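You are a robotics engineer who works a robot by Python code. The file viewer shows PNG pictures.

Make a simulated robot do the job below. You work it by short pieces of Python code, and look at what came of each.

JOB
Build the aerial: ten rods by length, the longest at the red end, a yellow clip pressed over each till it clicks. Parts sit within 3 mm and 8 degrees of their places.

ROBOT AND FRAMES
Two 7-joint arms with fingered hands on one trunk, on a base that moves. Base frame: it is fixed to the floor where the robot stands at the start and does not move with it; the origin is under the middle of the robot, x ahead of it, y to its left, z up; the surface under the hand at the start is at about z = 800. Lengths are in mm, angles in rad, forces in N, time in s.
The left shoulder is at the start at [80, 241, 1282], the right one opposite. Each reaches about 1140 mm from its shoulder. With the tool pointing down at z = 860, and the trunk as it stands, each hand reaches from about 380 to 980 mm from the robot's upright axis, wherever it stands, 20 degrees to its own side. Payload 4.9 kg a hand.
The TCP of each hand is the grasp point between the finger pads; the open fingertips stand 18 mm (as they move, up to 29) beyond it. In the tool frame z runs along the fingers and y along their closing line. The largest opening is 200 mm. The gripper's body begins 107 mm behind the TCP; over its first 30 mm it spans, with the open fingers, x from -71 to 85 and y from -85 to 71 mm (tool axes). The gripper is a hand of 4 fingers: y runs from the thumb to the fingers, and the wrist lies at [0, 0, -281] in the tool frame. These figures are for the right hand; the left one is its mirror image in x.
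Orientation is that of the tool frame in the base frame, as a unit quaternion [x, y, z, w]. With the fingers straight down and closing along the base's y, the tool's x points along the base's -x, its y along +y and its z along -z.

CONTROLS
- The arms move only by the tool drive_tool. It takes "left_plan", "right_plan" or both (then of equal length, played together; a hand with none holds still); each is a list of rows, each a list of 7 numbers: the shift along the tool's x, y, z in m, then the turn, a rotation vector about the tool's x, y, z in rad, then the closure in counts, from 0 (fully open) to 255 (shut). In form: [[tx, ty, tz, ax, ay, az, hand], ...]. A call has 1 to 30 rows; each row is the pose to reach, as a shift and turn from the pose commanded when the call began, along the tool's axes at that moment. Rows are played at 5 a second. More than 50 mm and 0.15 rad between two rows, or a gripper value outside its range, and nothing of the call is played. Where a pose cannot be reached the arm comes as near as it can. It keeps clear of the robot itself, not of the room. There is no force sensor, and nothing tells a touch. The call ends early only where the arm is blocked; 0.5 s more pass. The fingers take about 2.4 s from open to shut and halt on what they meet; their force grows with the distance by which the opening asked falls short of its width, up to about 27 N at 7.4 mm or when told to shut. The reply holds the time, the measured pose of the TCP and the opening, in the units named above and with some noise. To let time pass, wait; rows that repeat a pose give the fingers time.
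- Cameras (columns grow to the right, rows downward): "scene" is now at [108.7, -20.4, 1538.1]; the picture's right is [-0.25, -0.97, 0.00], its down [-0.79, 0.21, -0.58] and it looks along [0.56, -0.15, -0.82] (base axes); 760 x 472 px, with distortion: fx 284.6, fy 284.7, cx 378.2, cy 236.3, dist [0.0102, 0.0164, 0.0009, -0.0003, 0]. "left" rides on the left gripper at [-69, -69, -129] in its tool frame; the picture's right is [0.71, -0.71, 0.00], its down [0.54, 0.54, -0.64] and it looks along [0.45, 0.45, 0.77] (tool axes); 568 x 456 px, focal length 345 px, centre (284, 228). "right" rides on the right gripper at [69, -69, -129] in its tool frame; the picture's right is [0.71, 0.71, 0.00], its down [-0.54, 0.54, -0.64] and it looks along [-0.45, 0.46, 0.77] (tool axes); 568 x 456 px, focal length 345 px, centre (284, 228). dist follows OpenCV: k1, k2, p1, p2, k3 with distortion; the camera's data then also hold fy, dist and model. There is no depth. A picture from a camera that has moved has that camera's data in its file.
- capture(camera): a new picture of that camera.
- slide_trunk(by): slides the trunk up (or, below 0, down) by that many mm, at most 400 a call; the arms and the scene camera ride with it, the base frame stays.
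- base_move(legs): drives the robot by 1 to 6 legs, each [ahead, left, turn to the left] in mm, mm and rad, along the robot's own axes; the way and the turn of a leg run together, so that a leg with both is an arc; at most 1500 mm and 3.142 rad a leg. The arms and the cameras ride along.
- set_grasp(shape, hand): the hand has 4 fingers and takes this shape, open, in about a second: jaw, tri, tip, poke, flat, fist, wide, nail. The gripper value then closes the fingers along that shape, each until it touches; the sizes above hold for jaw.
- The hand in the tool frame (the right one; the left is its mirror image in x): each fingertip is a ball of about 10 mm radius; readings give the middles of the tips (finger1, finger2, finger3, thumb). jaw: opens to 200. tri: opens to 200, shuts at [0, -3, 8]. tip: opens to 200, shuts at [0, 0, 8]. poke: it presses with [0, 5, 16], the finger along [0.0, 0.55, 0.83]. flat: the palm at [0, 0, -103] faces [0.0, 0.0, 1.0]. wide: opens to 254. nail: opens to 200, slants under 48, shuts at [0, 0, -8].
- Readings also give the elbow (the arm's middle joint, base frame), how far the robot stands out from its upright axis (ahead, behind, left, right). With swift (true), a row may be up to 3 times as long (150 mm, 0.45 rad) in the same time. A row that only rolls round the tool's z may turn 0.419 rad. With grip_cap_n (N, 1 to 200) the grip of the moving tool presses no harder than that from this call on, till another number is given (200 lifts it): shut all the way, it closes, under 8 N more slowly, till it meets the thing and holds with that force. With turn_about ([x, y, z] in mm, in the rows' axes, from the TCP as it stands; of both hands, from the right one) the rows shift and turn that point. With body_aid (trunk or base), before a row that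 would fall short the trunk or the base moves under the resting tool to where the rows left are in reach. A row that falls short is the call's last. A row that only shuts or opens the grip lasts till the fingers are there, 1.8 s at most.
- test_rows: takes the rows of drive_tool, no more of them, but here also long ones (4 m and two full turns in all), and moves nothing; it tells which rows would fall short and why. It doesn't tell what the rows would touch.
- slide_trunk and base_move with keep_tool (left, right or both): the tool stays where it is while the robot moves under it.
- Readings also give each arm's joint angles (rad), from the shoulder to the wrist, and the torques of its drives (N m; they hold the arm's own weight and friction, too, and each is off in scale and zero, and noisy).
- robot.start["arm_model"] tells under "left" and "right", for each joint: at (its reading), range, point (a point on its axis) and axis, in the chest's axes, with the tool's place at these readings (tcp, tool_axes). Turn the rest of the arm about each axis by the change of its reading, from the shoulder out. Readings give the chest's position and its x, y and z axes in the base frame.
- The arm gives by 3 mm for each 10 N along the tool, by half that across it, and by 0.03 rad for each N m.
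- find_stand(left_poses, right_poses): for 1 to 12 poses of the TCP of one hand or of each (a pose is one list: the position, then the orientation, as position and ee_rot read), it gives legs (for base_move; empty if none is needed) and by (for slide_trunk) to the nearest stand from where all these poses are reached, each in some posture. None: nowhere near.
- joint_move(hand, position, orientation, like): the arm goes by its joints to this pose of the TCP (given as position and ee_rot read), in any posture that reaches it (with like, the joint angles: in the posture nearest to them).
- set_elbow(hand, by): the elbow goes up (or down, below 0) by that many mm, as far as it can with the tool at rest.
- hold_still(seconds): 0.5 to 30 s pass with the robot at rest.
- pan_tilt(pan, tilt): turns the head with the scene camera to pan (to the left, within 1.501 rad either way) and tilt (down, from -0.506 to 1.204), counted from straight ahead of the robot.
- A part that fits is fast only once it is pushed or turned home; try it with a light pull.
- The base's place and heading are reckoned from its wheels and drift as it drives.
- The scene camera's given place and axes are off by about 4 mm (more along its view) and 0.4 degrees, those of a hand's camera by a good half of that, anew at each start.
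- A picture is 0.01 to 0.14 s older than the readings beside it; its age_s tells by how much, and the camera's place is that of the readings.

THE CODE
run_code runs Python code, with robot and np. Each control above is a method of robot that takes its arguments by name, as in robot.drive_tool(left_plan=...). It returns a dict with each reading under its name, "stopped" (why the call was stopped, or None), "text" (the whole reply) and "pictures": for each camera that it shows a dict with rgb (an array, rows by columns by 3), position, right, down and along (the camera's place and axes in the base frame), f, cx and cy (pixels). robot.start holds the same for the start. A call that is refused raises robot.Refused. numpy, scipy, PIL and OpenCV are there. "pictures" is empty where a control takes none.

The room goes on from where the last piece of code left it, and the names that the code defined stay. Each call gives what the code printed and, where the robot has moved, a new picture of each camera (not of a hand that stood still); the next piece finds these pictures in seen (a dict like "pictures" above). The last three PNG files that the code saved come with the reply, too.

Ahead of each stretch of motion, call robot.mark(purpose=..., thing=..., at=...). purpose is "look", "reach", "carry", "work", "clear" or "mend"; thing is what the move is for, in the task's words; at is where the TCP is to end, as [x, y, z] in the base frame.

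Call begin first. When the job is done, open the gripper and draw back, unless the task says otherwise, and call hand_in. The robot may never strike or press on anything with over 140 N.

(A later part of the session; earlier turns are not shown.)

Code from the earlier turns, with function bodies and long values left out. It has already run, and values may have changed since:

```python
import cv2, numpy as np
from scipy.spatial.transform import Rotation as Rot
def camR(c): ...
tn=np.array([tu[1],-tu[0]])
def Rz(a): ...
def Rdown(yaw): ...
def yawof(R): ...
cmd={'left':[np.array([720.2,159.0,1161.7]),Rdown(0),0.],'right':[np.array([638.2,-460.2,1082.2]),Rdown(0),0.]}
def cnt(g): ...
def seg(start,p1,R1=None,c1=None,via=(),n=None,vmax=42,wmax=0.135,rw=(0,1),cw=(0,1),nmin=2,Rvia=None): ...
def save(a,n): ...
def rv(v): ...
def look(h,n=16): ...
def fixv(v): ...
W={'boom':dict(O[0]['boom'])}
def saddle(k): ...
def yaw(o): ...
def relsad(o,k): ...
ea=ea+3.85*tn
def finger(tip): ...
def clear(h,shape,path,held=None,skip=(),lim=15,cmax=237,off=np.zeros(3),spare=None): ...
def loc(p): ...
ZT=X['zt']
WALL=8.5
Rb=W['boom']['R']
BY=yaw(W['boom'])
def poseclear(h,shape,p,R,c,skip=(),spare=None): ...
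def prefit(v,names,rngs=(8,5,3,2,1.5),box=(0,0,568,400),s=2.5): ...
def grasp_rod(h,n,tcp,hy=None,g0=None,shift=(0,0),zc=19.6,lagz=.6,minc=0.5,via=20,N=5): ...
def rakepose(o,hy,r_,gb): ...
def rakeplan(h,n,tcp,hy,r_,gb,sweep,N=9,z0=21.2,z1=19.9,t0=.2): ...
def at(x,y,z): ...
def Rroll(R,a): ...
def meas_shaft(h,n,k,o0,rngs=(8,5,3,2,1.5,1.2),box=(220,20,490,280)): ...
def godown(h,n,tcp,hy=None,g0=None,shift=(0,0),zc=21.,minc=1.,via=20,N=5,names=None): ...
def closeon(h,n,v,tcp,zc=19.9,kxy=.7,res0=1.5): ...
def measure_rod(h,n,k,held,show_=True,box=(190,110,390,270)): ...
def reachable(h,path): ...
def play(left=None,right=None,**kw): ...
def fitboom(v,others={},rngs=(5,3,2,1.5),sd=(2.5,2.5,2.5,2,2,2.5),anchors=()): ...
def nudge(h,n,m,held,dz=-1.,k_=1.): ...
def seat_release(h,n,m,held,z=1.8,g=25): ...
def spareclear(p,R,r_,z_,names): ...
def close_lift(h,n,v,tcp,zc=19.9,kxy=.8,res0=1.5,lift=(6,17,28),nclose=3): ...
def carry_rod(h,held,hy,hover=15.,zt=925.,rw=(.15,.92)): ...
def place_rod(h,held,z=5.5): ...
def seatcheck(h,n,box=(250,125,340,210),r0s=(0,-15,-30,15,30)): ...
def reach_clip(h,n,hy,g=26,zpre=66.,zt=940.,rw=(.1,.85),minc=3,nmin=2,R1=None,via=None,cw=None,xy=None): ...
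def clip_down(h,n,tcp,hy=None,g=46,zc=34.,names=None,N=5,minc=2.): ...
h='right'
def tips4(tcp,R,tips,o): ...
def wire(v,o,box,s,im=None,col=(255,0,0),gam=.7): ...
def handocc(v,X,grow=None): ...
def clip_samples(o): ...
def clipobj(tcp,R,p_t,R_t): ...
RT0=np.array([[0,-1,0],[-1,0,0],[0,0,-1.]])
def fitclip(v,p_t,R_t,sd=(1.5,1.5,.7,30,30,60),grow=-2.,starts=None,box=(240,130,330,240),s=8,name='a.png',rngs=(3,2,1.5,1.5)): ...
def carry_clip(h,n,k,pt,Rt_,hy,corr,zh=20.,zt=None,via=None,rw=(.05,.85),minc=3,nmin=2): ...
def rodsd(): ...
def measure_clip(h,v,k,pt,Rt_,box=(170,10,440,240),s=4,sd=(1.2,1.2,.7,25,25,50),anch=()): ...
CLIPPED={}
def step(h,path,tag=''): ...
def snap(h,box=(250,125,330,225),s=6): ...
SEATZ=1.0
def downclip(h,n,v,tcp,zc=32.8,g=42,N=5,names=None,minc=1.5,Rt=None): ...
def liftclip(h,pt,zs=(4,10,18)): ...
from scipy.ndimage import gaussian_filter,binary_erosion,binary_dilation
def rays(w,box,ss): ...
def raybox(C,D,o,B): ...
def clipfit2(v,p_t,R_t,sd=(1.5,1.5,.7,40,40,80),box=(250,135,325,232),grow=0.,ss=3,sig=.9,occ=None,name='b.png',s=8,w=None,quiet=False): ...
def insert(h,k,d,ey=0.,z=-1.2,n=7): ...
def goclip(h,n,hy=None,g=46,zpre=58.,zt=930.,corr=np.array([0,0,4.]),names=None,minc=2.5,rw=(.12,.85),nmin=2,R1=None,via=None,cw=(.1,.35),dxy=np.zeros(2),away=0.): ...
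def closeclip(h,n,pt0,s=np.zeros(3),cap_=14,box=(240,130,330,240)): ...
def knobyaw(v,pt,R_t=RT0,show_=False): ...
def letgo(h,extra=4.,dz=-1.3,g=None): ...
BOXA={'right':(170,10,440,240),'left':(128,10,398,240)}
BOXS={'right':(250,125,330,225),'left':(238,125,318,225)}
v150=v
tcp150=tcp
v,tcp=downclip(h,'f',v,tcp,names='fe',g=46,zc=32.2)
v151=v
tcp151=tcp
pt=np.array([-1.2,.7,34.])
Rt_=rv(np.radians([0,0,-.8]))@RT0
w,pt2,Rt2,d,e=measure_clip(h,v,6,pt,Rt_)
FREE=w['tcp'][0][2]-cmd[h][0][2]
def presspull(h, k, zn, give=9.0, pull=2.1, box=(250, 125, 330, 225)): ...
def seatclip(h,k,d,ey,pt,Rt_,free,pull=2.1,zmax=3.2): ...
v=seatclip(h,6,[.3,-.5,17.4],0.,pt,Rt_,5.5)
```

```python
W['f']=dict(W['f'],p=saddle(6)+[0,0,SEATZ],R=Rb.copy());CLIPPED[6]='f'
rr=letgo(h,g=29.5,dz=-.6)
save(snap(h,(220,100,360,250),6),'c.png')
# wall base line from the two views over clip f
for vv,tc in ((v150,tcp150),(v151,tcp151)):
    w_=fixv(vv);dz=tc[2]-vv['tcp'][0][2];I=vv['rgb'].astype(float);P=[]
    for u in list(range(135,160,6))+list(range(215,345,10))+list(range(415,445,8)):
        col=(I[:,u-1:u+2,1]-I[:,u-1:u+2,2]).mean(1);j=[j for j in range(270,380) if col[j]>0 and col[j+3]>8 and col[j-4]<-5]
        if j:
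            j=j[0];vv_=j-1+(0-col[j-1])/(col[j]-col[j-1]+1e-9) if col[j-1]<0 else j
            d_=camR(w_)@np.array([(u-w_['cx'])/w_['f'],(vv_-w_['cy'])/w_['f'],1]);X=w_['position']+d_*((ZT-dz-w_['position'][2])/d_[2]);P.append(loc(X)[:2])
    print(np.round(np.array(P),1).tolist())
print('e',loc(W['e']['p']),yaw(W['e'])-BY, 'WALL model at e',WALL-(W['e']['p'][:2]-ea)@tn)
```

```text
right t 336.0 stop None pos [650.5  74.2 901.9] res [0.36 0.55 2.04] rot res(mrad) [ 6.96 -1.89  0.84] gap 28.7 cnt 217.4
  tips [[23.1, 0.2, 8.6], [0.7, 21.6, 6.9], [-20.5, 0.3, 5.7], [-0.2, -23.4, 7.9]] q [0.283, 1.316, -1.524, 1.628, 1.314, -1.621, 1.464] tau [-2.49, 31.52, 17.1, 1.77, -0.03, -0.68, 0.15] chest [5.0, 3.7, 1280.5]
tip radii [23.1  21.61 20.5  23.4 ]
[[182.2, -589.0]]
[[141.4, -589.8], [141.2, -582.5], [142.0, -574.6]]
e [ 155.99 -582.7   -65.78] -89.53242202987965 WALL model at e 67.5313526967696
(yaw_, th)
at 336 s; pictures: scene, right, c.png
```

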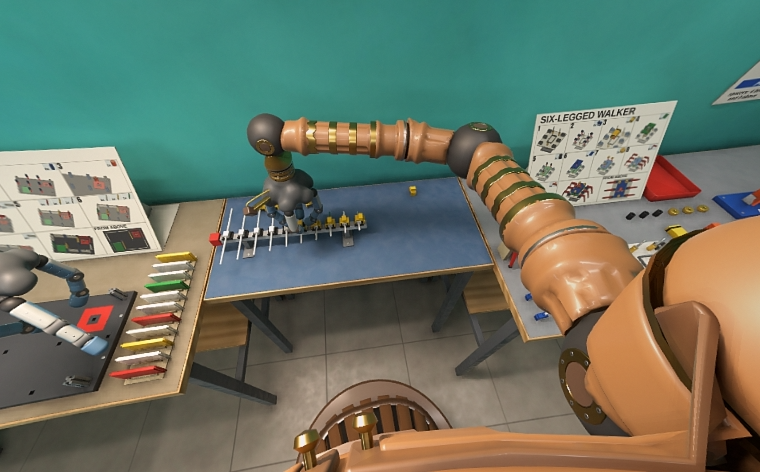

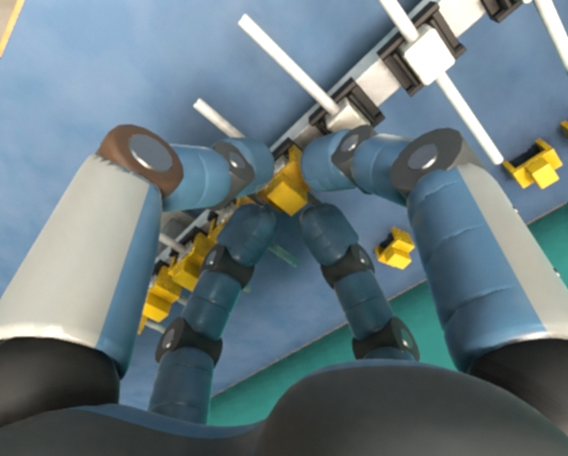

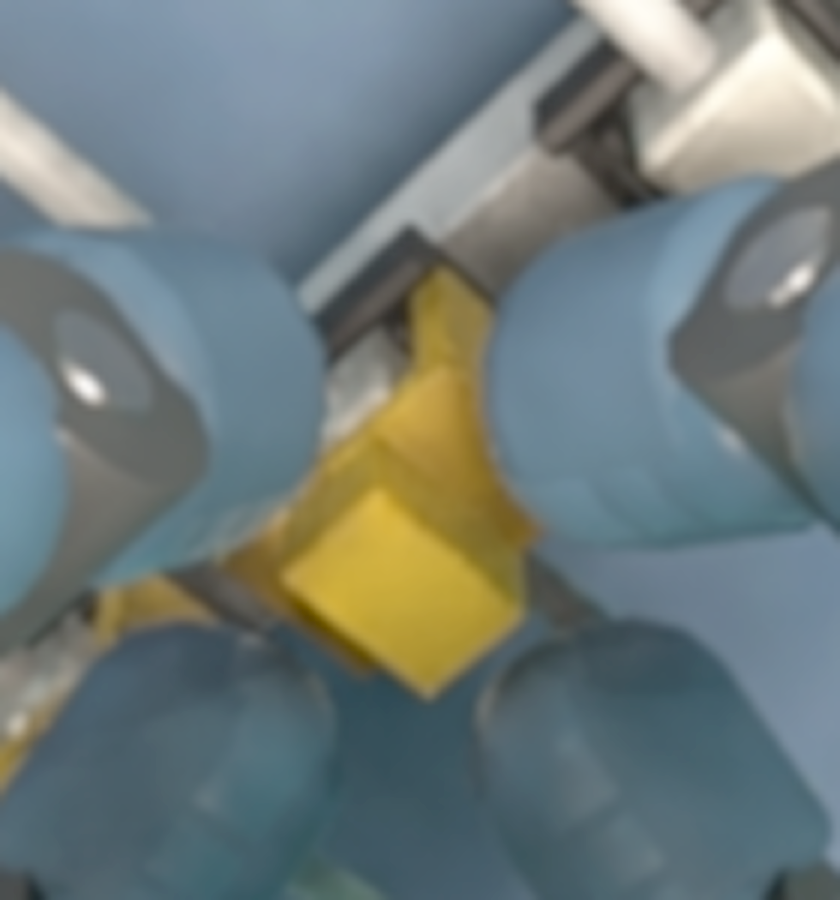

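```python
for vv,tc in ((v150,tcp150),(v151,tcp151)):
    w_=fixv(vv);dz=tc[2]-vv['tcp'][0][2];I=vv['rgb'].astype(float);P=[]
    for u in [138,144,150]+list(range(222,240,6))+list(range(285,345,10))+[420,428,436]:
        col=gaussian_filter((I[:,u-1:u+2,1]-I[:,u-1:u+2,2]).mean(1),.7);g_=np.diff(col);j=270+g_[270:372].argmax()
        if g_[j]<3:continue
        vv_=j+.5+.5*(g_[j-1]-g_[j+1])/(g_[j-1]-2*g_[j]+g_[j+1])
        d_=camR(w_)@np.array([(u-w_['cx'])/w_['f'],(vv_-w_['cy'])/w_['f'],1]);X=w_['position']+d_*((ZT-dz-w_['position'][2])/d_[2]);P.append([u,vv_,*loc(X)[:2]])
    print(np.round(np.array(P),1).tolist())
for r_ in (17,20,23,25,28,33):print(r_,finger([r_,0,8])[:,[0,2]].round(1).tolist())
def leanR(hy,th): return Rot.from_rotvec(Rb[:,1]*np.radians(-th)).as_matrix()@Rdown(hy)   # body leans toward the robot
print(leanR(BY,10)[:,2]@Rb)
for n,hh,hy in (('e','right',yaw(W['e'])+90),('a','left',yaw(W['a'])-90),('d','left',yaw(W['d'])-90)):
    for th in (0,4,7,10,13):
        R=leanR(hy,th);p=W[n]['p']+[0,0,26]-R[:,2]*7
        print(n,th,[(g,poseclear(hh,'jaw',p,R,cnt(g),skip=(n,))) for g in (26,34,40)])
```

```text
[[138.0, 285.3, 212.0, -670.2], [144.0, 286.7, 211.9, -665.5], [150.0, 288.3, 212.1, -660.6], [228.0, 307.0, 212.4, -594.6], [234.0, 308.6, 212.7, -589.2], [285.0, 320.5, 212.4, -541.5], [295.0, 322.7, 212.3, -531.7], [305.0, 325.1, 212.3, -521.7], [315.0, 327.6, 212.4, -511.6], [325.0, 329.7, 212.1, -501.4], [335.0, 332.5, 212.7, -490.6], [428.0, 354.1, 212.1, -385.3], [436.0, 356.2, 212.4, -375.2]]
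[[138.0, 312.4, 213.4, -657.6], [144.0, 313.8, 213.4, -653.2], [150.0, 315.1, 213.2, -648.7], [222.0, 332.3, 213.6, -591.2], [228.0, 333.6, 213.5, -586.1], [234.0, 335.0, 213.5, -581.0], [285.0, 347.2, 213.8, -535.2], [295.0, 349.5, 213.8, -525.8], [305.0, 351.9, 213.8, -516.2], [315.0, 354.2, 213.8, -506.5], [325.0, 356.6, 213.9, -496.5], [335.0, 359.0, 213.9, -486.4], [436.0, 366.6, 189.2, -394.2]]
17 [[57.0, -108.5], [58.6, -46.5], [35.0, -13.6], [17.0, 8.0]]
20 [[57.0, -108.5], [61.5, -46.7], [38.0, -13.7], [20.0, 8.0]]
23 [[57.0, -108.5], [64.1, -46.9], [40.8, -13.8], [23.0, 8.0]]
25 [[57.0, -108.5], [65.8, -47.1], [42.7, -13.9], [25.0, 8.0]]
28 [[57.0, -108.5], [68.3, -47.5], [45.5, -14.1], [28.0, 8.0]]
33 [[57.0, -108.5], [72.1, -48.4], [50.0, -14.4], [33.0, 8.0]]
[ 0.17 -0.   -0.98]
e 0 [(26, {'wall': -8.1}), (34, {'wall': -11.4}), (40, {'wall': -13.8})]
e 4 [(26, {'wall': -4.2}), (34, {'wall': -7.5}), (40, {'wall': -9.8})]
e 7 [(26, {'wall': -1.0}), (34, {'wall': -4.3, 'table': 11.7}), (40, {'wall': -6.6, 'table': 11.4})]
e 10 [(26, {'wall': 2.2, 'table': 11.0}), (34, {'wall': -1.0, 'table': 10.3}), (40, {'wall': -3.2, 'table': 9.8})]
e 13 [(26, {'wall': 5.7, 'table': 9.9}), (34, {'wall': 2.5, 'table': 9.0}), (40, {'wall': 0.3, 'table': 8.3})]
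a 0 [(26, {'wall': 1.4, 'A': 7.7, 'E': 9.0, 'b': -1.8}), (34, {'wall': -1.9, 'A': 7.7, 'E': 8.6, 'b': -4.4}), (40, {'wall': -4.3, 'A': 7.8, 'E': 8.1, 'b': -6.9})]
a 4 [(26, {'wall': 5.3, 'A': 7.8, 'E': 8.1, 'b': -1.8}), (34, {'wall': 2.0, 'A': 7.8, 'E': 8.0, 'b': -4.4}), (40, {'wall': -0.3, 'A': 7.8, 'E': 8.0, 'b': -6.9})]
a 7 [(26, {'wall': 8.5, 'A': 7.7, 'E': 8.0, 'b': -1.8}), (34, {'wall': 5.2, 'table': 11.7, 'A': 7.8, 'E': 8.0, 'b': -4.4}), (40, {'wall': 2.9, 'table': 11.4, 'A': 7.8, 'E': 8.0, 'b': -6.9})]
a 10 [(26, {'wall': 11.8, 'table': 11.0, 'A': 7.8, 'E': 8.1, 'b': -1.8}), (34, {'wall': 8.5, 'table': 10.3, 'A': 7.8, 'E': 8.0, 'b': -4.4}), (40, {'wall': 6.3, 'table': 9.8, 'A': 7.8, 'E': 8.0, 'b': -6.9})]
a 13 [(26, {'table': 9.9, 'A': 7.7, 'E': 8.1, 'b': -1.9}), (34, {'table': 9.0, 'A': 7.8, 'E': 8.0, 'b': -4.5}), (40, {'wall': 9.8, 'table': 8.3, 'A': 7.8, 'E': 8.0, 'b': -6.9})]
d 0 [(26, {'wall': 4.0}), (34, {'wall': 0.8}), (40, {'wall': -1.5})]
d 4 [(26, {'wall': 7.9}), (34, {'wall': 4.7}), (40, {'wall': 2.5})]
d 7 [(26, {'wall': 11.0}), (34, {'wall': 7.9, 'table': 11.9}), (40, {'wall': 5.7, 'table': 11.5})]
d 10 [(26, {'table': 11.2}), (34, {'wall': 11.2, 'table': 10.5}), (40, {'wall': 9.1, 'table': 10.0, 'G': 11.0})]
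d 13 [(26, {'table': 10.1}), (34, {'table': 9.2, 'G': 10.7}), (40, {'table': 8.6, 'G': 8.6})]
at 336 s; pictures: none, as the robot has not moved
```

```python
n='e';hy=yaw(W[n])+90;RG=75.
dxy=(Rb@[27.5-RG,0,0])[:2]
print(poseclear(h,'jaw',W[n]['p']+[*dxy,23],Rdown(hy),cnt(130)))
v,tcp=goclip(h,'e',hy=hy,g=130,zpre=52,zt=950,dxy=dxy,away=2.,minc=2.,cw=(.25,.85))
```

```text
{'wall': 10.4, 'table': 5.0, 'e': 3.7}
right rows 20 clearance {'f': (8.3, 0, (0, -24, 7)), 'g': (5.8, 0, (-24, 0, 7)), 'wall': (10.4, 19, (-93, 0, -58))}
right t 340.7 stop None pos [ 711.6 -308.5  848.8] res [-0.91 -0.03 -1.13] rot res(mrad) [ 6.11  1.66 -2.93] gap 130.2 cnt 89.2
  tips [[74.9, -0.1, 8.3], [-0.2, 74.4, 9.0], [-74.6, -0.3, 7.8], [0.2, -74.0, 9.0]] q [0.909, 1.349, -1.679, 1.632, 1.346, -1.473, -0.71] tau [-2.59, 30.33, 17.84, 1.48, -0.13, -0.18, 0.01] chest [3.8, 1.0, 1283.3]
view 156 given cam in tool [ 1.09 -0.08 -2.94] base [-1.08  0.03  2.95] rot [-0.61  0.02 -0.74]
  fit: [(0, 'e', 102, 0.15)]
   zt [800.23] +- [1.39]
   e807 [ 759.55 -313.07  -97.53] +- [1.13 0.74 0.48]
   v0 [ 0.   -0.    0.02  0.03 -0.11 -0.  ] +- [0.5  0.5  0.49 1.48 1.47 1.5 ]
e shift [-0.11  1.15] -1.0 local [ 155.74 -581.57] -90.6
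dz [0.  0.  0.7] clip in tool [-48.27   0.73  48.46] yaw -0.8782980299089189
at 341 s; pictures: scene, right, a.png
```

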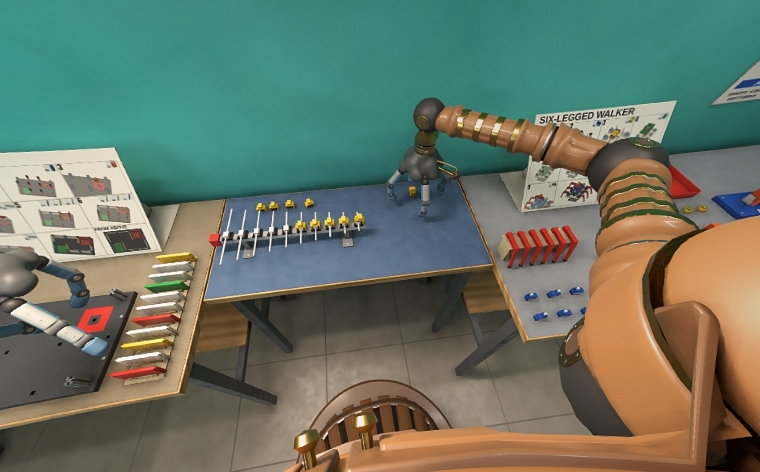

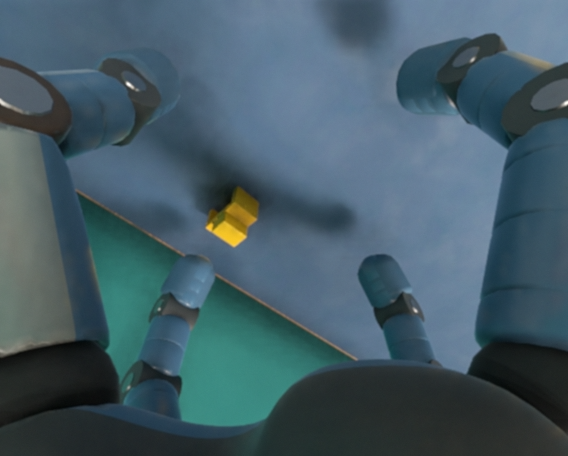

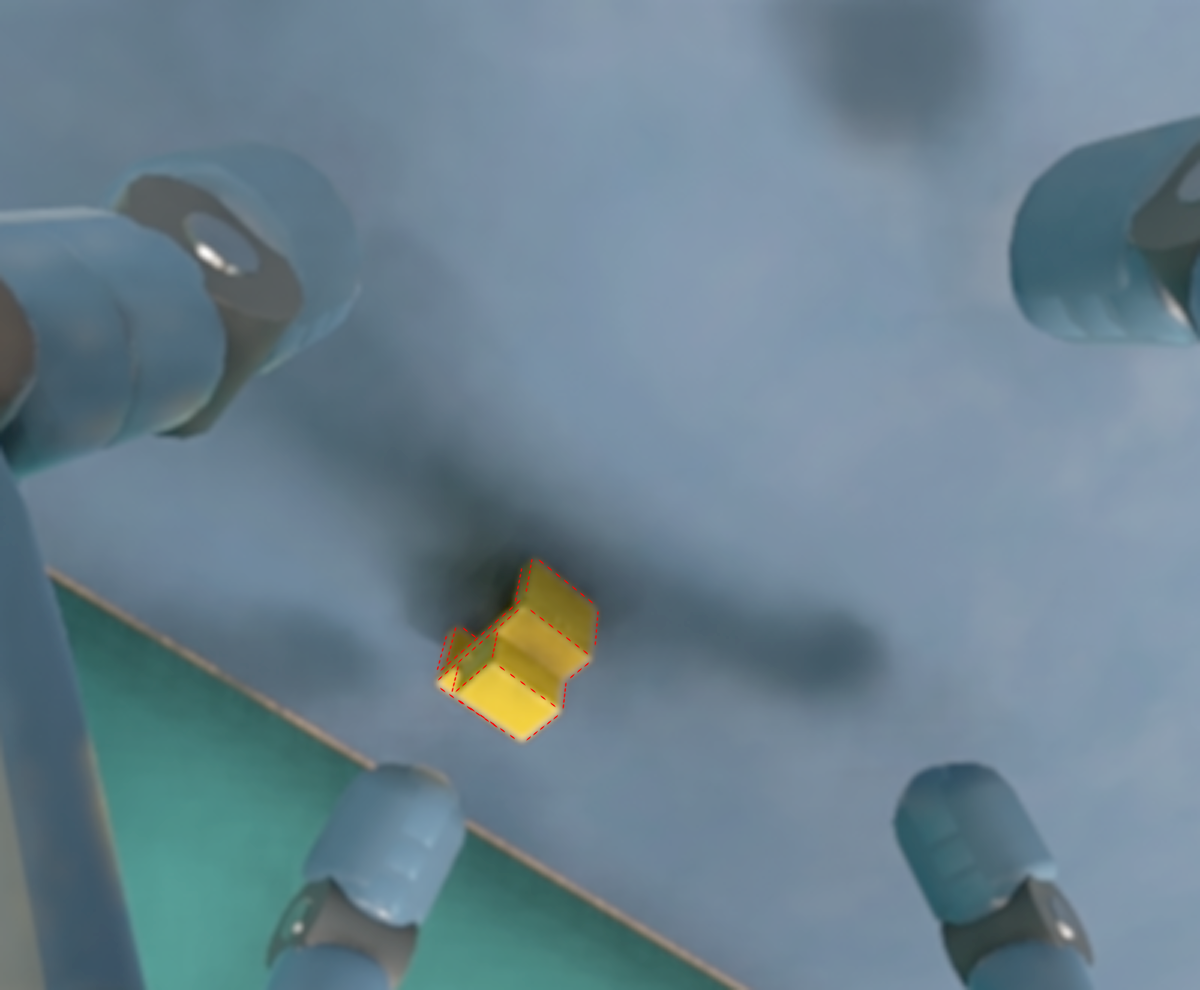

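```python
p0,R0_,c=cmd[h];R1=Rz(-.9)@R0_
a_=p0+R0_@[-1.6,0,26.];b_=a_+R1@[26.,0,0]
path=seg(cmd[h],a_,R1,via=[a_+[0,0,18]],n=4)
clear(h,'jaw',path,off=p0-tcp)
path+=seg(path[-1],b_,n=6)
robot.mark(purpose='work',thing='yellow clip',at=list(map(float,b_)))
play(right=path);v=look(h,24)
W['e']=dict(W['e'],p=W['e']['p']+R1@[22,0,0])
N_,tcp=prefit(v,'e',box=(60,60,460,390),s=3);W.update(N_)
print('dz',tcp-v['tcp'][0],'clip in tool',v['tcp'][1].T@(W[n]['p']-tcp),'yaw',(yaw(W[n])-yawof(v['tcp'][1])+45)%90-45)
```

```text
right rows 4 clearance {'wall': (9.7, 3, (-93, 0, -58)), 'e': (4.6, 3, (-75, 0, 8)), 'table': (4.6, 3, (75, 0, 8))}
right t 343.0 stop None pos [ 687.8 -305.3  823.3] res [-0.52  0.01 -0.63] rot res(mrad) [4.25 3.73 2.79] gap 130.3 cnt 89.2
  tips [[74.9, -0.1, 8.3], [-0.2, 74.4, 9.0], [-74.6, -0.3, 7.8], [0.2, -74.0, 9.0]] q [0.942, 1.316, -1.721, 1.686, 1.302, -1.452, -0.667] tau [-3.11, 29.09, 18.08, 2.25, -0.05, -0.47, 0.07] chest [4.2, 0.9, 1284.2]
view 157 given cam in tool [ 0.53  0.56 -0.56] base [-0.45  0.62  0.57] rot [ 0.99 -1.01  1.08]
  fit: [(0, 'e', 99, 0.23)]
   zt [799.56] +- [1.14]
   e597 [ 738.59 -309.85 -101.23] +- [1.07 0.71 0.45]
   v0 [-0.   -0.    0.04  0.27  0.05  0.  ] +- [0.5  0.5  0.49 1.47 1.48 1.5 ]
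e shift [0.85 0.39] -3.7 local [ 134.54 -580.91] -94.3
dz [0.   0.   1.37] clip in tool [-51.06   1.78  23.53] yaw -4.005305110348274
at 343 s; pictures: scene, right, a.png
```

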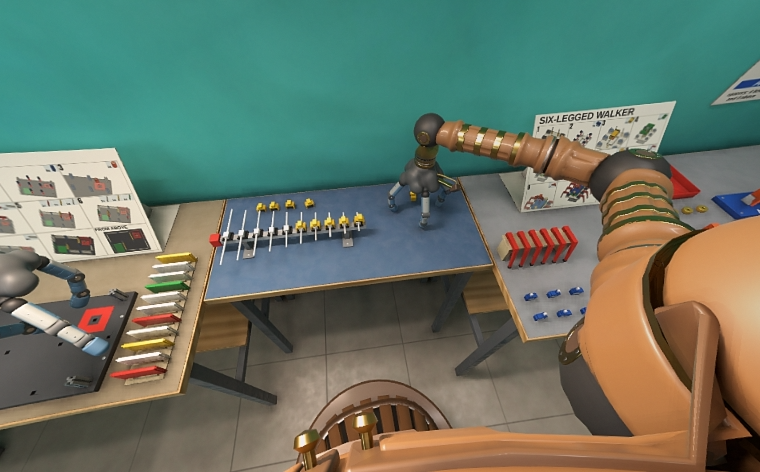

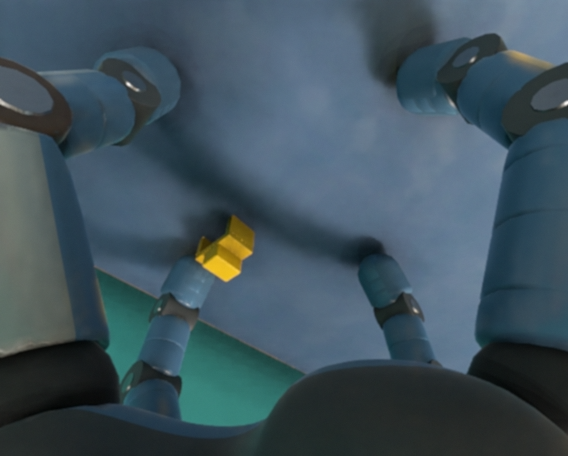

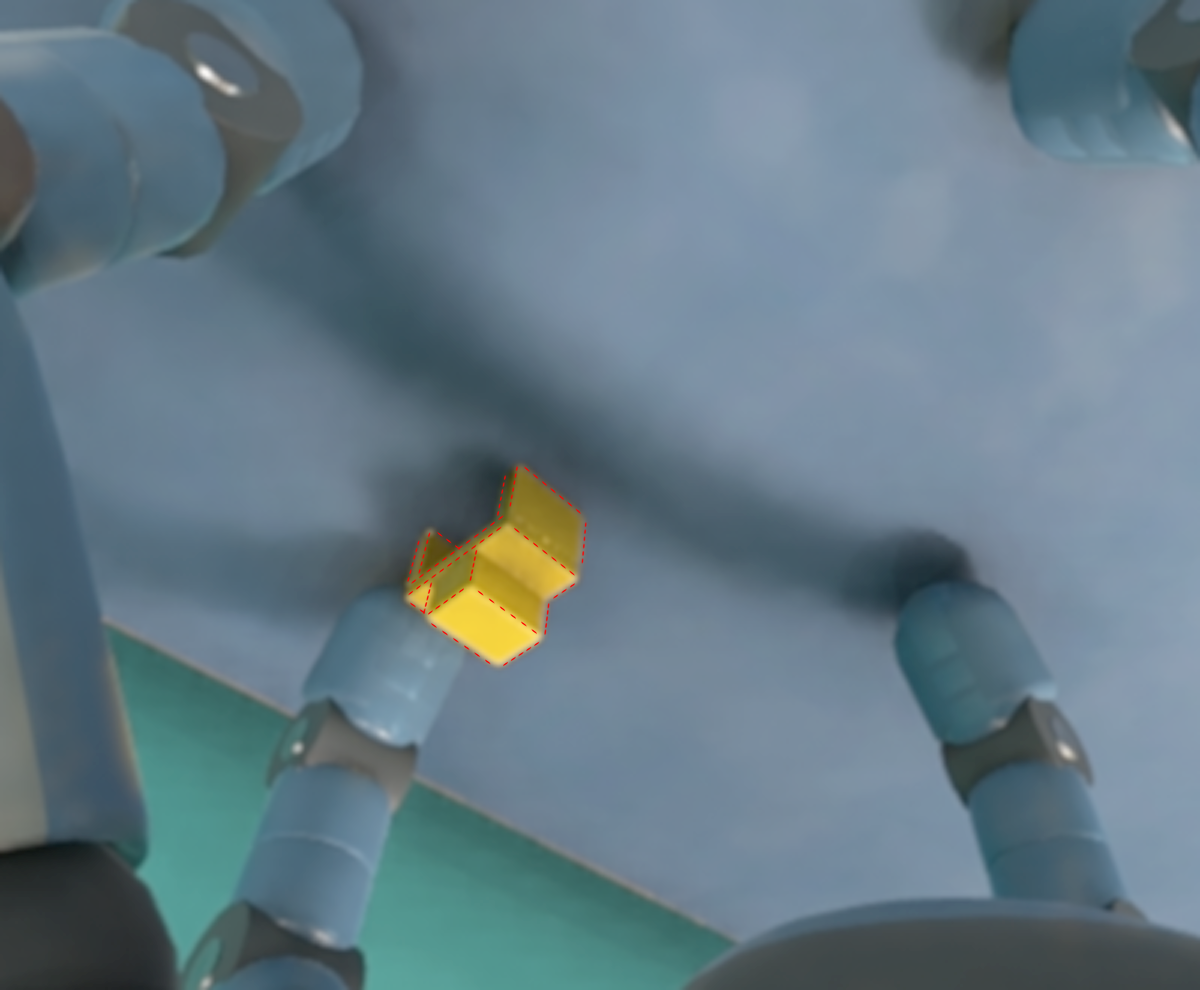

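```python
p0,R0_,c=cmd[h];Rm=v['tcp'][1];ct=Rm.T@(W[n]['p']-tcp);s=R0_@(ct-[-.9,.8,33.])
xs=np.array([4,11,19,27,35,42,47,49.5,50.16])/50.16;rs=[75,70,62,54,46,39,34,33,33];zs=np.array([2,8,13,15,15,14,12.5,10.5,s[2]]);ys=np.clip(xs*1.3,0,1)
path=[[p0+np.r_[s[:2]*x,z],Rz(-4.0*y)@R0_,cnt(2*(r-10))] for x,r,z,y in zip(xs,rs,zs,ys)]
print(s);clear(h,'jaw',path,off=p0-tcp)
robot.mark(purpose='reach',thing='yellow clip',at=list(map(float,W[n]['p']+[0,0,33])))
play(right=path);v=look(h,24)
N_,tcp=prefit(v,'e',box=(150,40,430,290),s=4);W.update(N_)
print('dz',tcp-v['tcp'][0],'clip in tool',v['tcp'][1].T@(W[n]['p']-tcp),'yaw',(yaw(W[n])-yawof(v['tcp'][1])+45)%90-45)
```

```text
[49.87 -5.47  9.47]
right rows 9 clearance {'table': (6.7, 0, (75, 0, 8)), 'e': (2.3, 0, (-75, 0, 8)), 'wall': (6.4, 8, (-72, 0, -48))}
right t 345.2 stop None pos [ 738.2 -310.6  834. ] res [0.01 0.19 0.6 ] rot res(mrad) [ 1.99 -0.2   0.35] gap 45.6 cnt 196.3
  tips [[33.1, 0.4, 7.7], [0.0, 32.8, 8.7], [-33.3, 0.2, 8.2], [0.0, -32.9, 7.9]] q [0.859, 1.335, -1.679, 1.527, 1.337, -1.452, -0.677] tau [-3.39, 32.26, 17.98, 1.79, -0.23, -0.12, 0.06] chest [4.5, 0.3, 1282.5]
view 158 given cam in tool [ 0.29 -0.25 -0.22] base [-0.33 -0.19  0.22] rot [-1.33  1.51 -1.66]
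  fit: [(0, 'e', 105, 0.22)]
   zt [800.33] +- [1.11]
   e108 [ 740.5  -308.66 -100.73] +- [0.76 0.68 0.38]
   v0 [-0.   -0.    0.02 -0.03  0.22 -0.  ] +- [0.5  0.5  0.49 1.48 1.46 1.5 ]
e shift [1.91 1.19] 0.5 local [ 136.3 -579.5] -93.8
dz [0.  0.  0.6] clip in tool [-1.88  2.28 33.68] yaw 0.6369738025725837
at 345 s; pictures: scene, right, a.png
```

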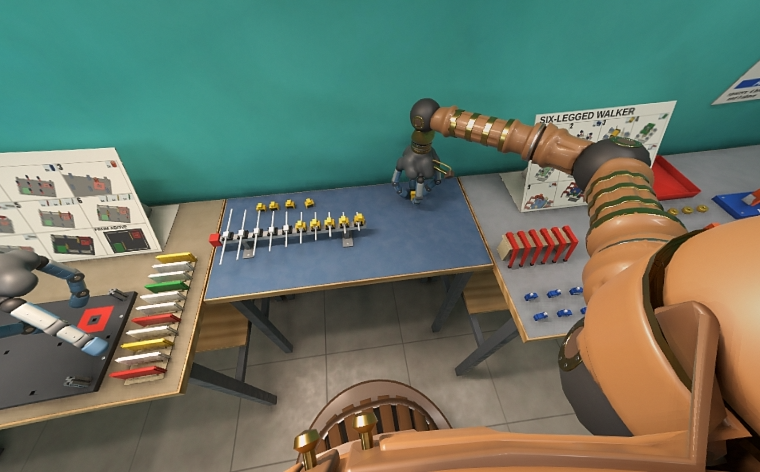

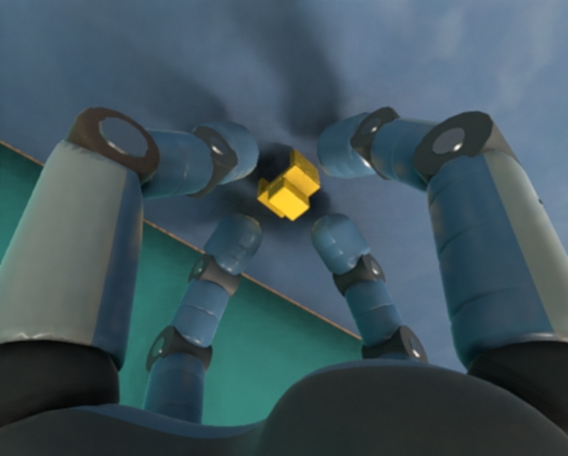

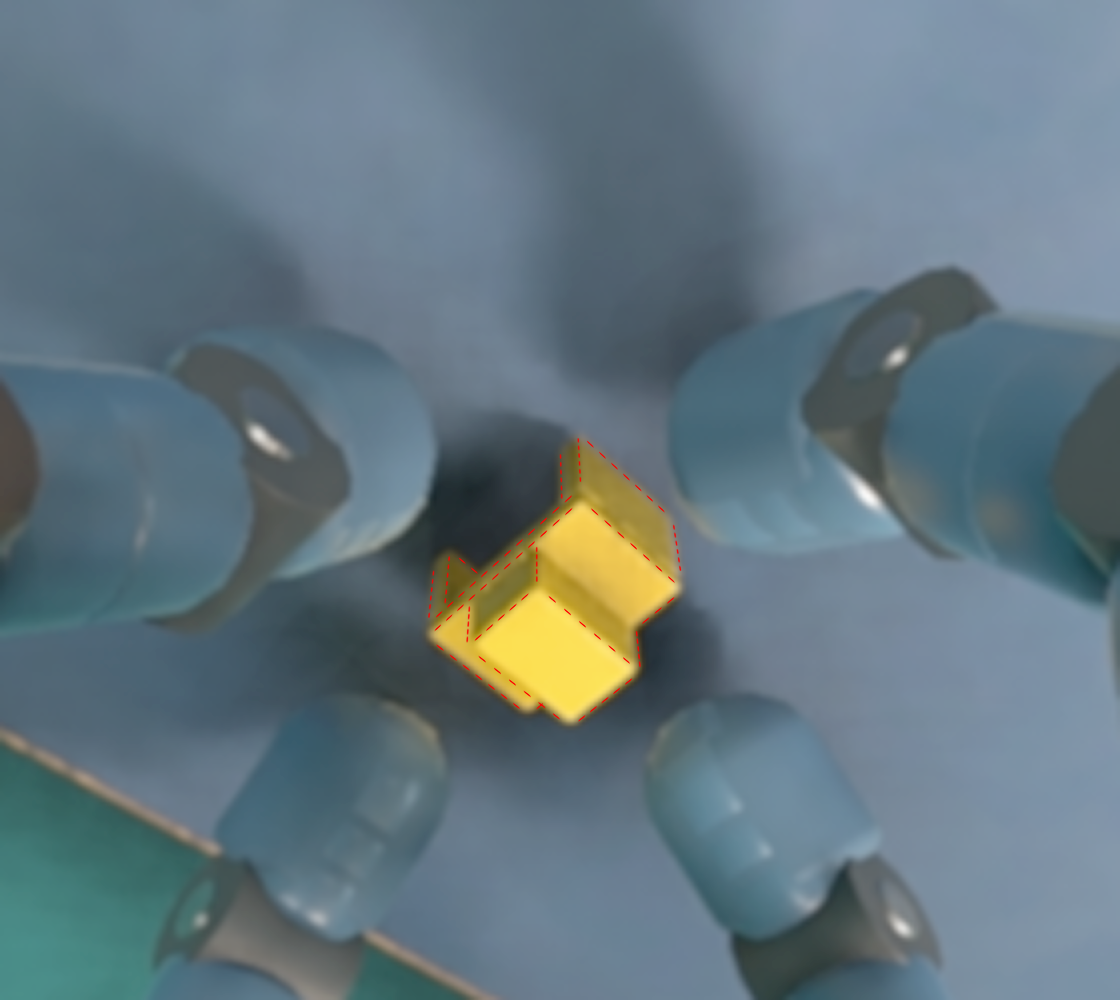

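```python
cmd[h][1]=cmd[h][1]
v,pt,Rt2=closeclip(h,'e',np.array([-1.2,.7,33.6]),s=np.array([-1.1,1.6,1.3]));knobyaw(v,pt);
```

```text
right t 347.1 stop None pos [ 740.5 -308.   831.3] res [ 0.92  1.44 -0.4 ] rot res(mrad) [ 1.99 -0.2   0.35] gap 28.9 cnt 237.1
  tips [[16.7, 0.3, 3.5], [0.9, 14.1, 3.5], [-16.8, -0.4, 4.7], [-0.6, -17.8, 4.7]] q [0.855, 1.332, -1.679, 1.524, 1.333, -1.45, -0.677] tau [-2.88, 31.8, 16.66, 1.7, -0.08, -0.3, 0.03] chest [4.4, 0.4, 1282.5]
view 159 given cam in tool [ 1.7   0.18 -1.72] base [-1.63  0.51  1.72] rot [-0.72 -2.02 -0.49]
  clip fit 30 0.15 in tool [-1.07  0.23 33.52] rot(deg, tool) [-0.94  0.8  -0.29] sd [ 0.38  0.5   0.64 15.24 11.29 18.33] others [(30, 0.16, np.float64(0.0)), (30, 0.16, np.float64(0.0)), (30, 0.16, np.float64(0.0)), (30, 0.16, np.float64(0.0))]
  knob yaw (deg, rms, n, offset px) [(1.9, 0.08, 14.0, 0.86), (1.5, 0.14, 13.0, 0.17)]
at 347 s; pictures: scene, right, a.png
```

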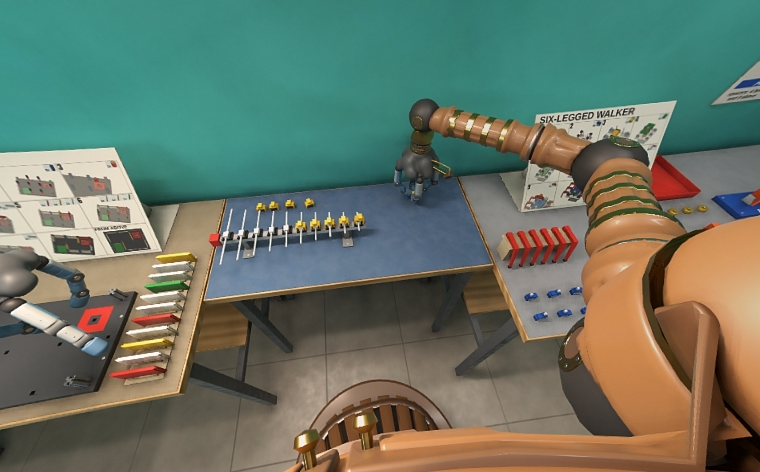

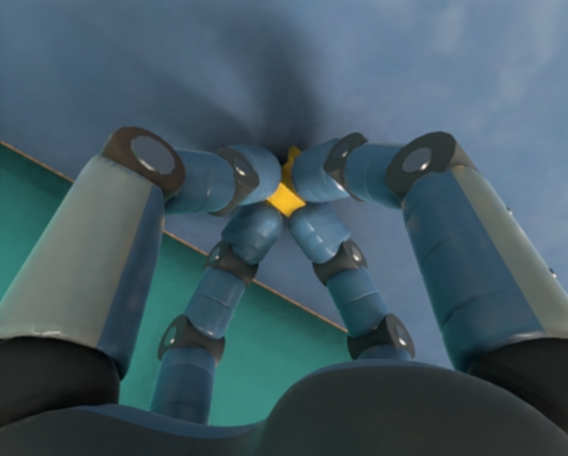

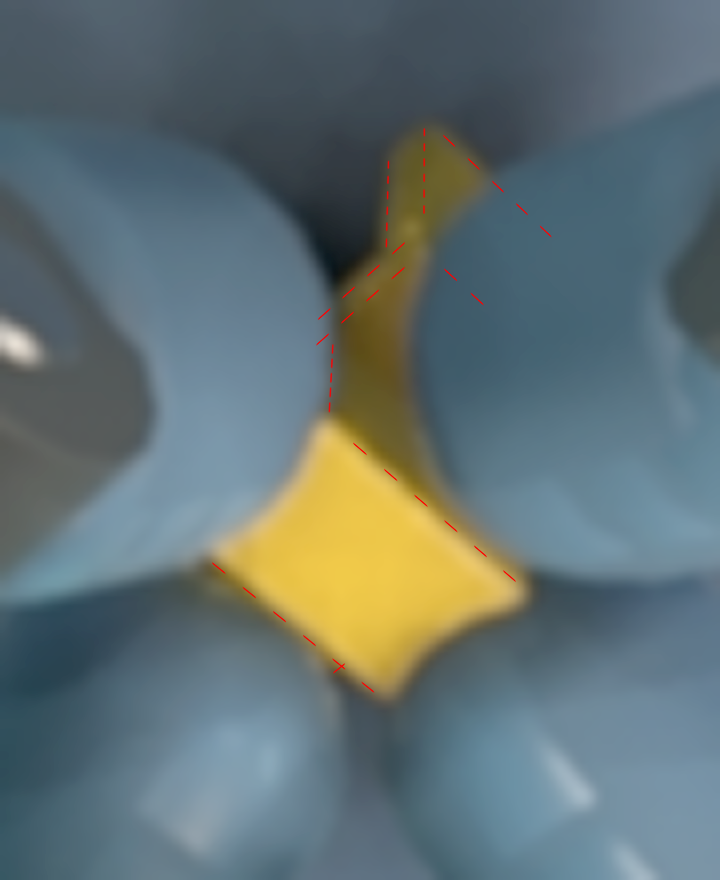

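```python
pt=np.array([-1.2,.4,33.7]);Rt_=rv(np.radians([0,0,.8]))@RT0
v=carry_clip(h,'e',5,pt,Rt_,BY-90,np.array([-1.0,2.6,5.5]),zh=17,zt=960,rw=(.12,.88),nmin=14)
w,pt2,Rt2,d,e=measure_clip(h,v,5,pt,Rt_);knobyaw(v,pt2);FREE=w['tcp'][0][2]-cmd[h][0][2];print(FREE)
```

```text
right rows 19 clearance {'table': (4.5, 0, (10, 7, 31)), 'f': (14.2, 18, (-13, -6, 31)), 'B': (5.2, 18, (-13, 7, 31)), 'boom': (10.8, 18, (10, 7, 31))}
right t 351.3 stop None pos [655.7 115.2 914.1] res [-0.02  0.41  2.19] rot res(mrad) [ 2.83 -0.15  5.47] gap 28.9 cnt 237.2
  tips [[16.7, 0.3, 3.5], [0.9, 14.1, 3.5], [-16.6, -1.2, 5.2], [-0.6, -17.8, 4.7]] q [0.187, 1.344, -1.51, 1.539, 1.339, -1.616, 1.44] tau [-2.71, 32.72, 17.8, 2.11, -0.14, -0.05, 0.01] chest [5.2, 2.6, 1283.1]
view 160 given cam in tool [ 0.38 -2.31 -2.29] base [-2.26  0.6   2.3 ] rot [-0.17 -0.98 -0.91]
  boom fit 92 0.09 correction [-1.54  2.38  3.96 -0.92 -0.48  1.08] others [(92, np.float64(0.0)), (92, np.float64(0.0)), (92, np.float64(0.0)), (64, np.float64(3.0)), (25, np.float64(2.9))]
  clip fit 38 0.16 in tool [-0.74  0.27 33.62] rot(deg, tool) [-1.15  1.97  0.58] sd [ 0.41  0.47  0.64 16.32 12.82 17.1 ] others [(38, 0.17, np.float64(0.0)), (38, 0.17, np.float64(0.0)), (38, 0.17, np.float64(0.0)), (38, 0.17, np.float64(0.0))]
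clip rel saddle [-0.69  0.64 17.73] [ 0.57  1.17 -2.09]
by the prior grip [-0.56  0.18 17.65] [ 0.38  0.02 -0.11]
  knob yaw (deg, rms, n, offset px) [(2.4, 0.04, 14.0, 1.99), (0.6, 0.09, 14.0, 1.06)]
6.14978769961624
at 351 s; pictures: scene, right, b.png, a.png
```

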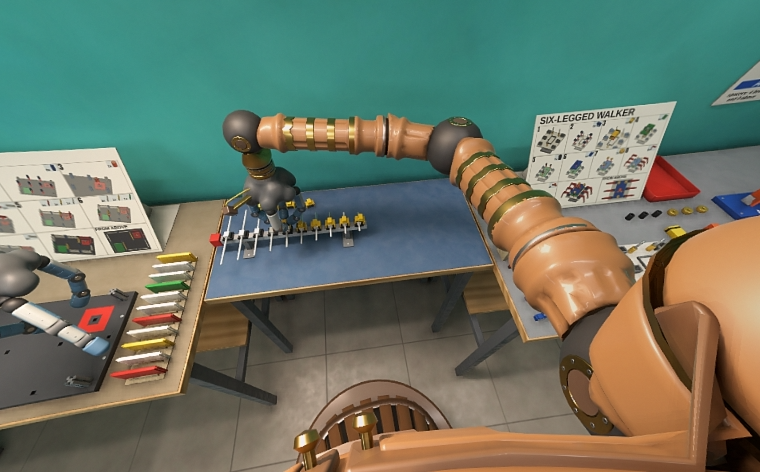

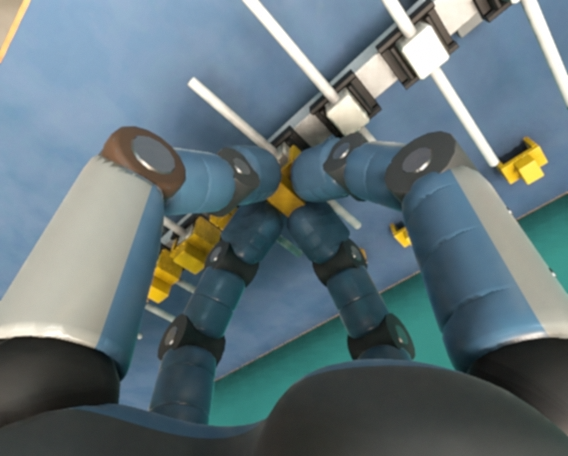

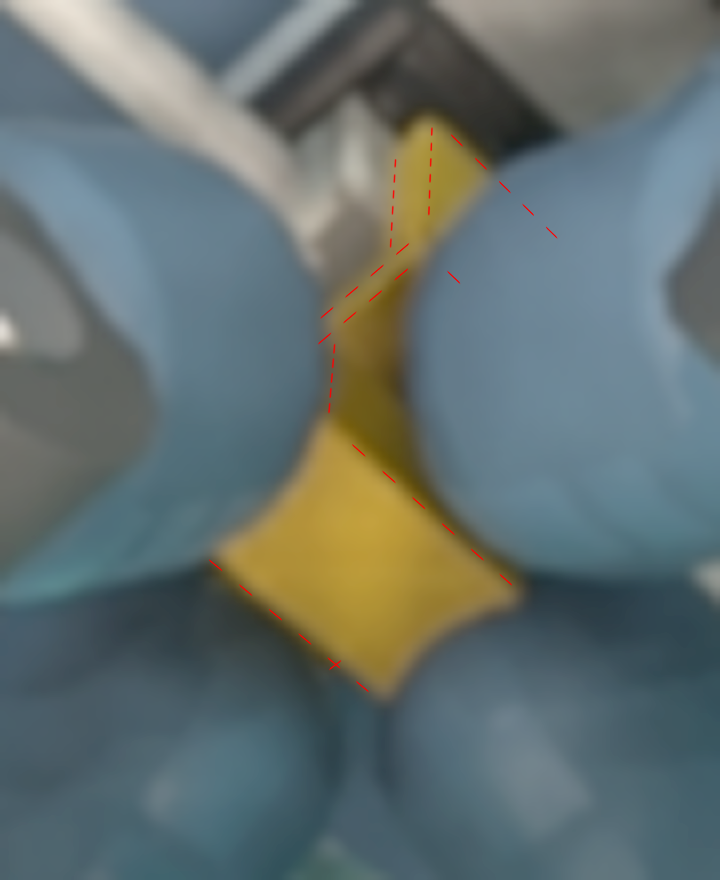

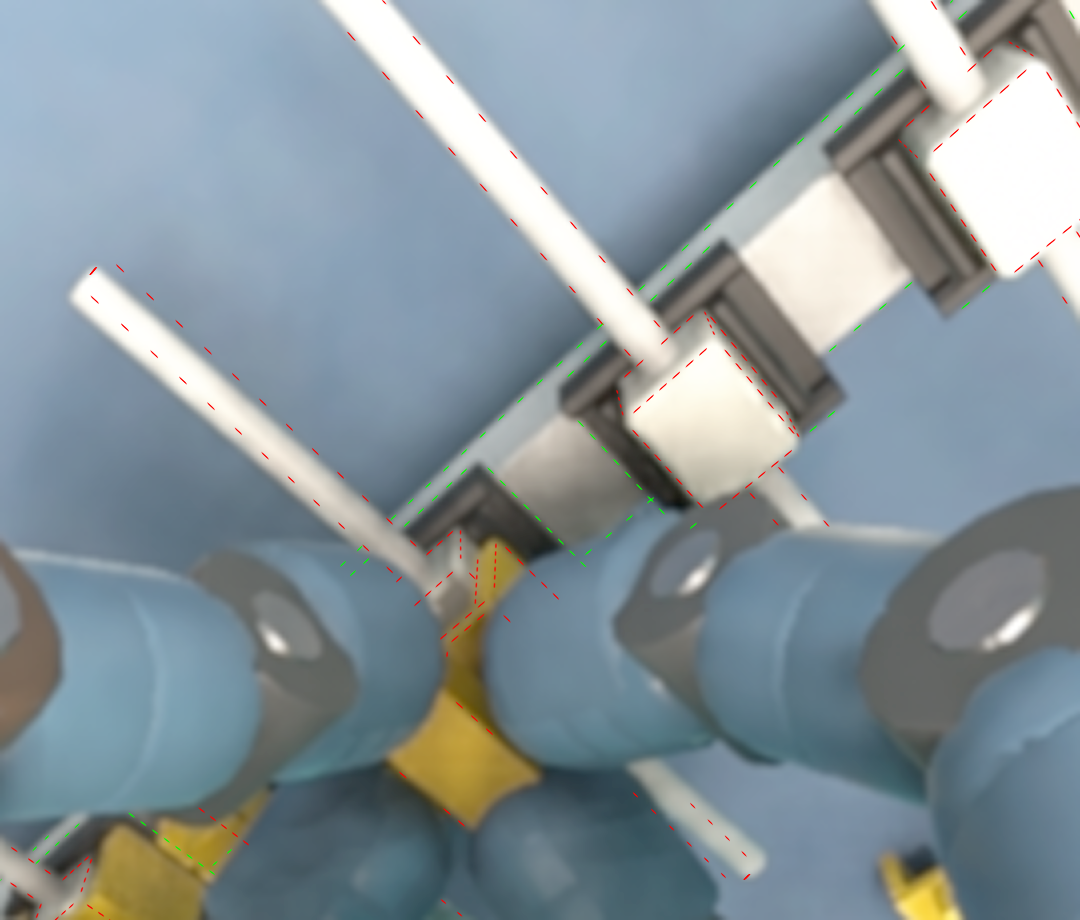

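```python
v=seatclip(h,5,[-.2,.3,17.4],.3,pt,Rt_,5.8)
```

```text
right t 352.9 stop None pos [656.4 114.9 896.5] res [0.51 0.43 3.19] rot res(mrad) [ 4.16 -1.65  2.23] gap 29.1 cnt 237.2
  tips [[16.7, 0.3, 3.5], [0.3, 15.0, 3.9], [-16.2, -0.9, 3.6], [-0.6, -17.8, 4.7]] q [0.185, 1.321, -1.52, 1.525, 1.318, -1.604, 1.44] tau [-3.59, 28.43, 14.56, 1.18, 0.07, 0.01, 0.14] chest [4.9, 2.5, 1283.2]
view 161 given cam in tool [ 0.32 -1.35 -2.59] base [-1.31  0.46  2.58] rot [-1.65  2.28 -0.22]
  boom fit 95 0.08 correction [-1.47  2.52  5.22 -1.93 -0.12  1.52] others [(95, np.float64(0.0)), (95, np.float64(0.0)), (95, np.float64(0.0)), (74, np.float64(2.7)), (48, np.float64(0.2))]
  clip fit 37 0.16 in tool [-1.24 -0.11 34.06] rot(deg, tool) [ 0.71  1.26 -0.27] sd [ 0.56  0.62  1.08 17.84 16.15 17.34] others [(37, 0.17, np.float64(0.0)), (37, 0.17, np.float64(0.0)), (37, 0.17, np.float64(0.0)), (37, 0.17, np.float64(0.0))]
clip rel saddle [-0.26  0.09  0.94] [ 1.   -0.62 -1.4 ]
by the prior grip [0.25 0.13 1.3 ] [-0.08  0.08 -0.14]
press t 353.6 cmd z 886.9 pos [656.5 114.9 896.2] res [0.61 0.43 9.28] tau [-4.28 22.97  9.95  0.19] tips [3.5 3.9 3.6 3.6] [16.7  15.   16.22 18.22]
pull  t 354.5 cmd z 898.0 pos [656.5 114.9 896.7] res [ 0.61  0.43 -1.32] tau [-3.07 35.01 19.8   2.62] tips [5.6 4.1 5.3 3.6] [16.8  14.93 15.62 18.22]
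view 162 given cam in tool [ 0.35 -1.35 -2.59] base [-1.3   0.48  2.59] rot [-0.85  2.34 -0.21]
  boom fit 95 0.07 correction [-1.51  2.53  5.13 -1.2  -0.23  1.2 ] others [(95, np.float64(0.0)), (95, np.float64(0.0)), (95, np.float64(0.0)), (96, np.float64(0.0)), (77, np.float64(2.8))]
  clip fit 34 0.13 in tool [-1.1   0.2  34.02] rot(deg, tool) [ 0.88  0.97 -0.89] sd [ 0.57  0.68  1.11 20.51 16.38 22.78] others [(34, 0.14, np.float64(0.0)), (33, 0.14, np.float64(0.0)), (33, 0.14, np.float64(0.0)), (33, 0.14, np.float64(0.0))]
clip rel saddle [0.06 0.23 1.1 ] [ 1.59 -0.85 -1.07]
by the prior grip [0.26 0.13 1.42] [-0.1   0.01 -0.1 ]
true rise of the hand from light push to pull 0.12 give in the pull 1.98
at 355 s; pictures: scene, right, c.png, b.png, a.png
```

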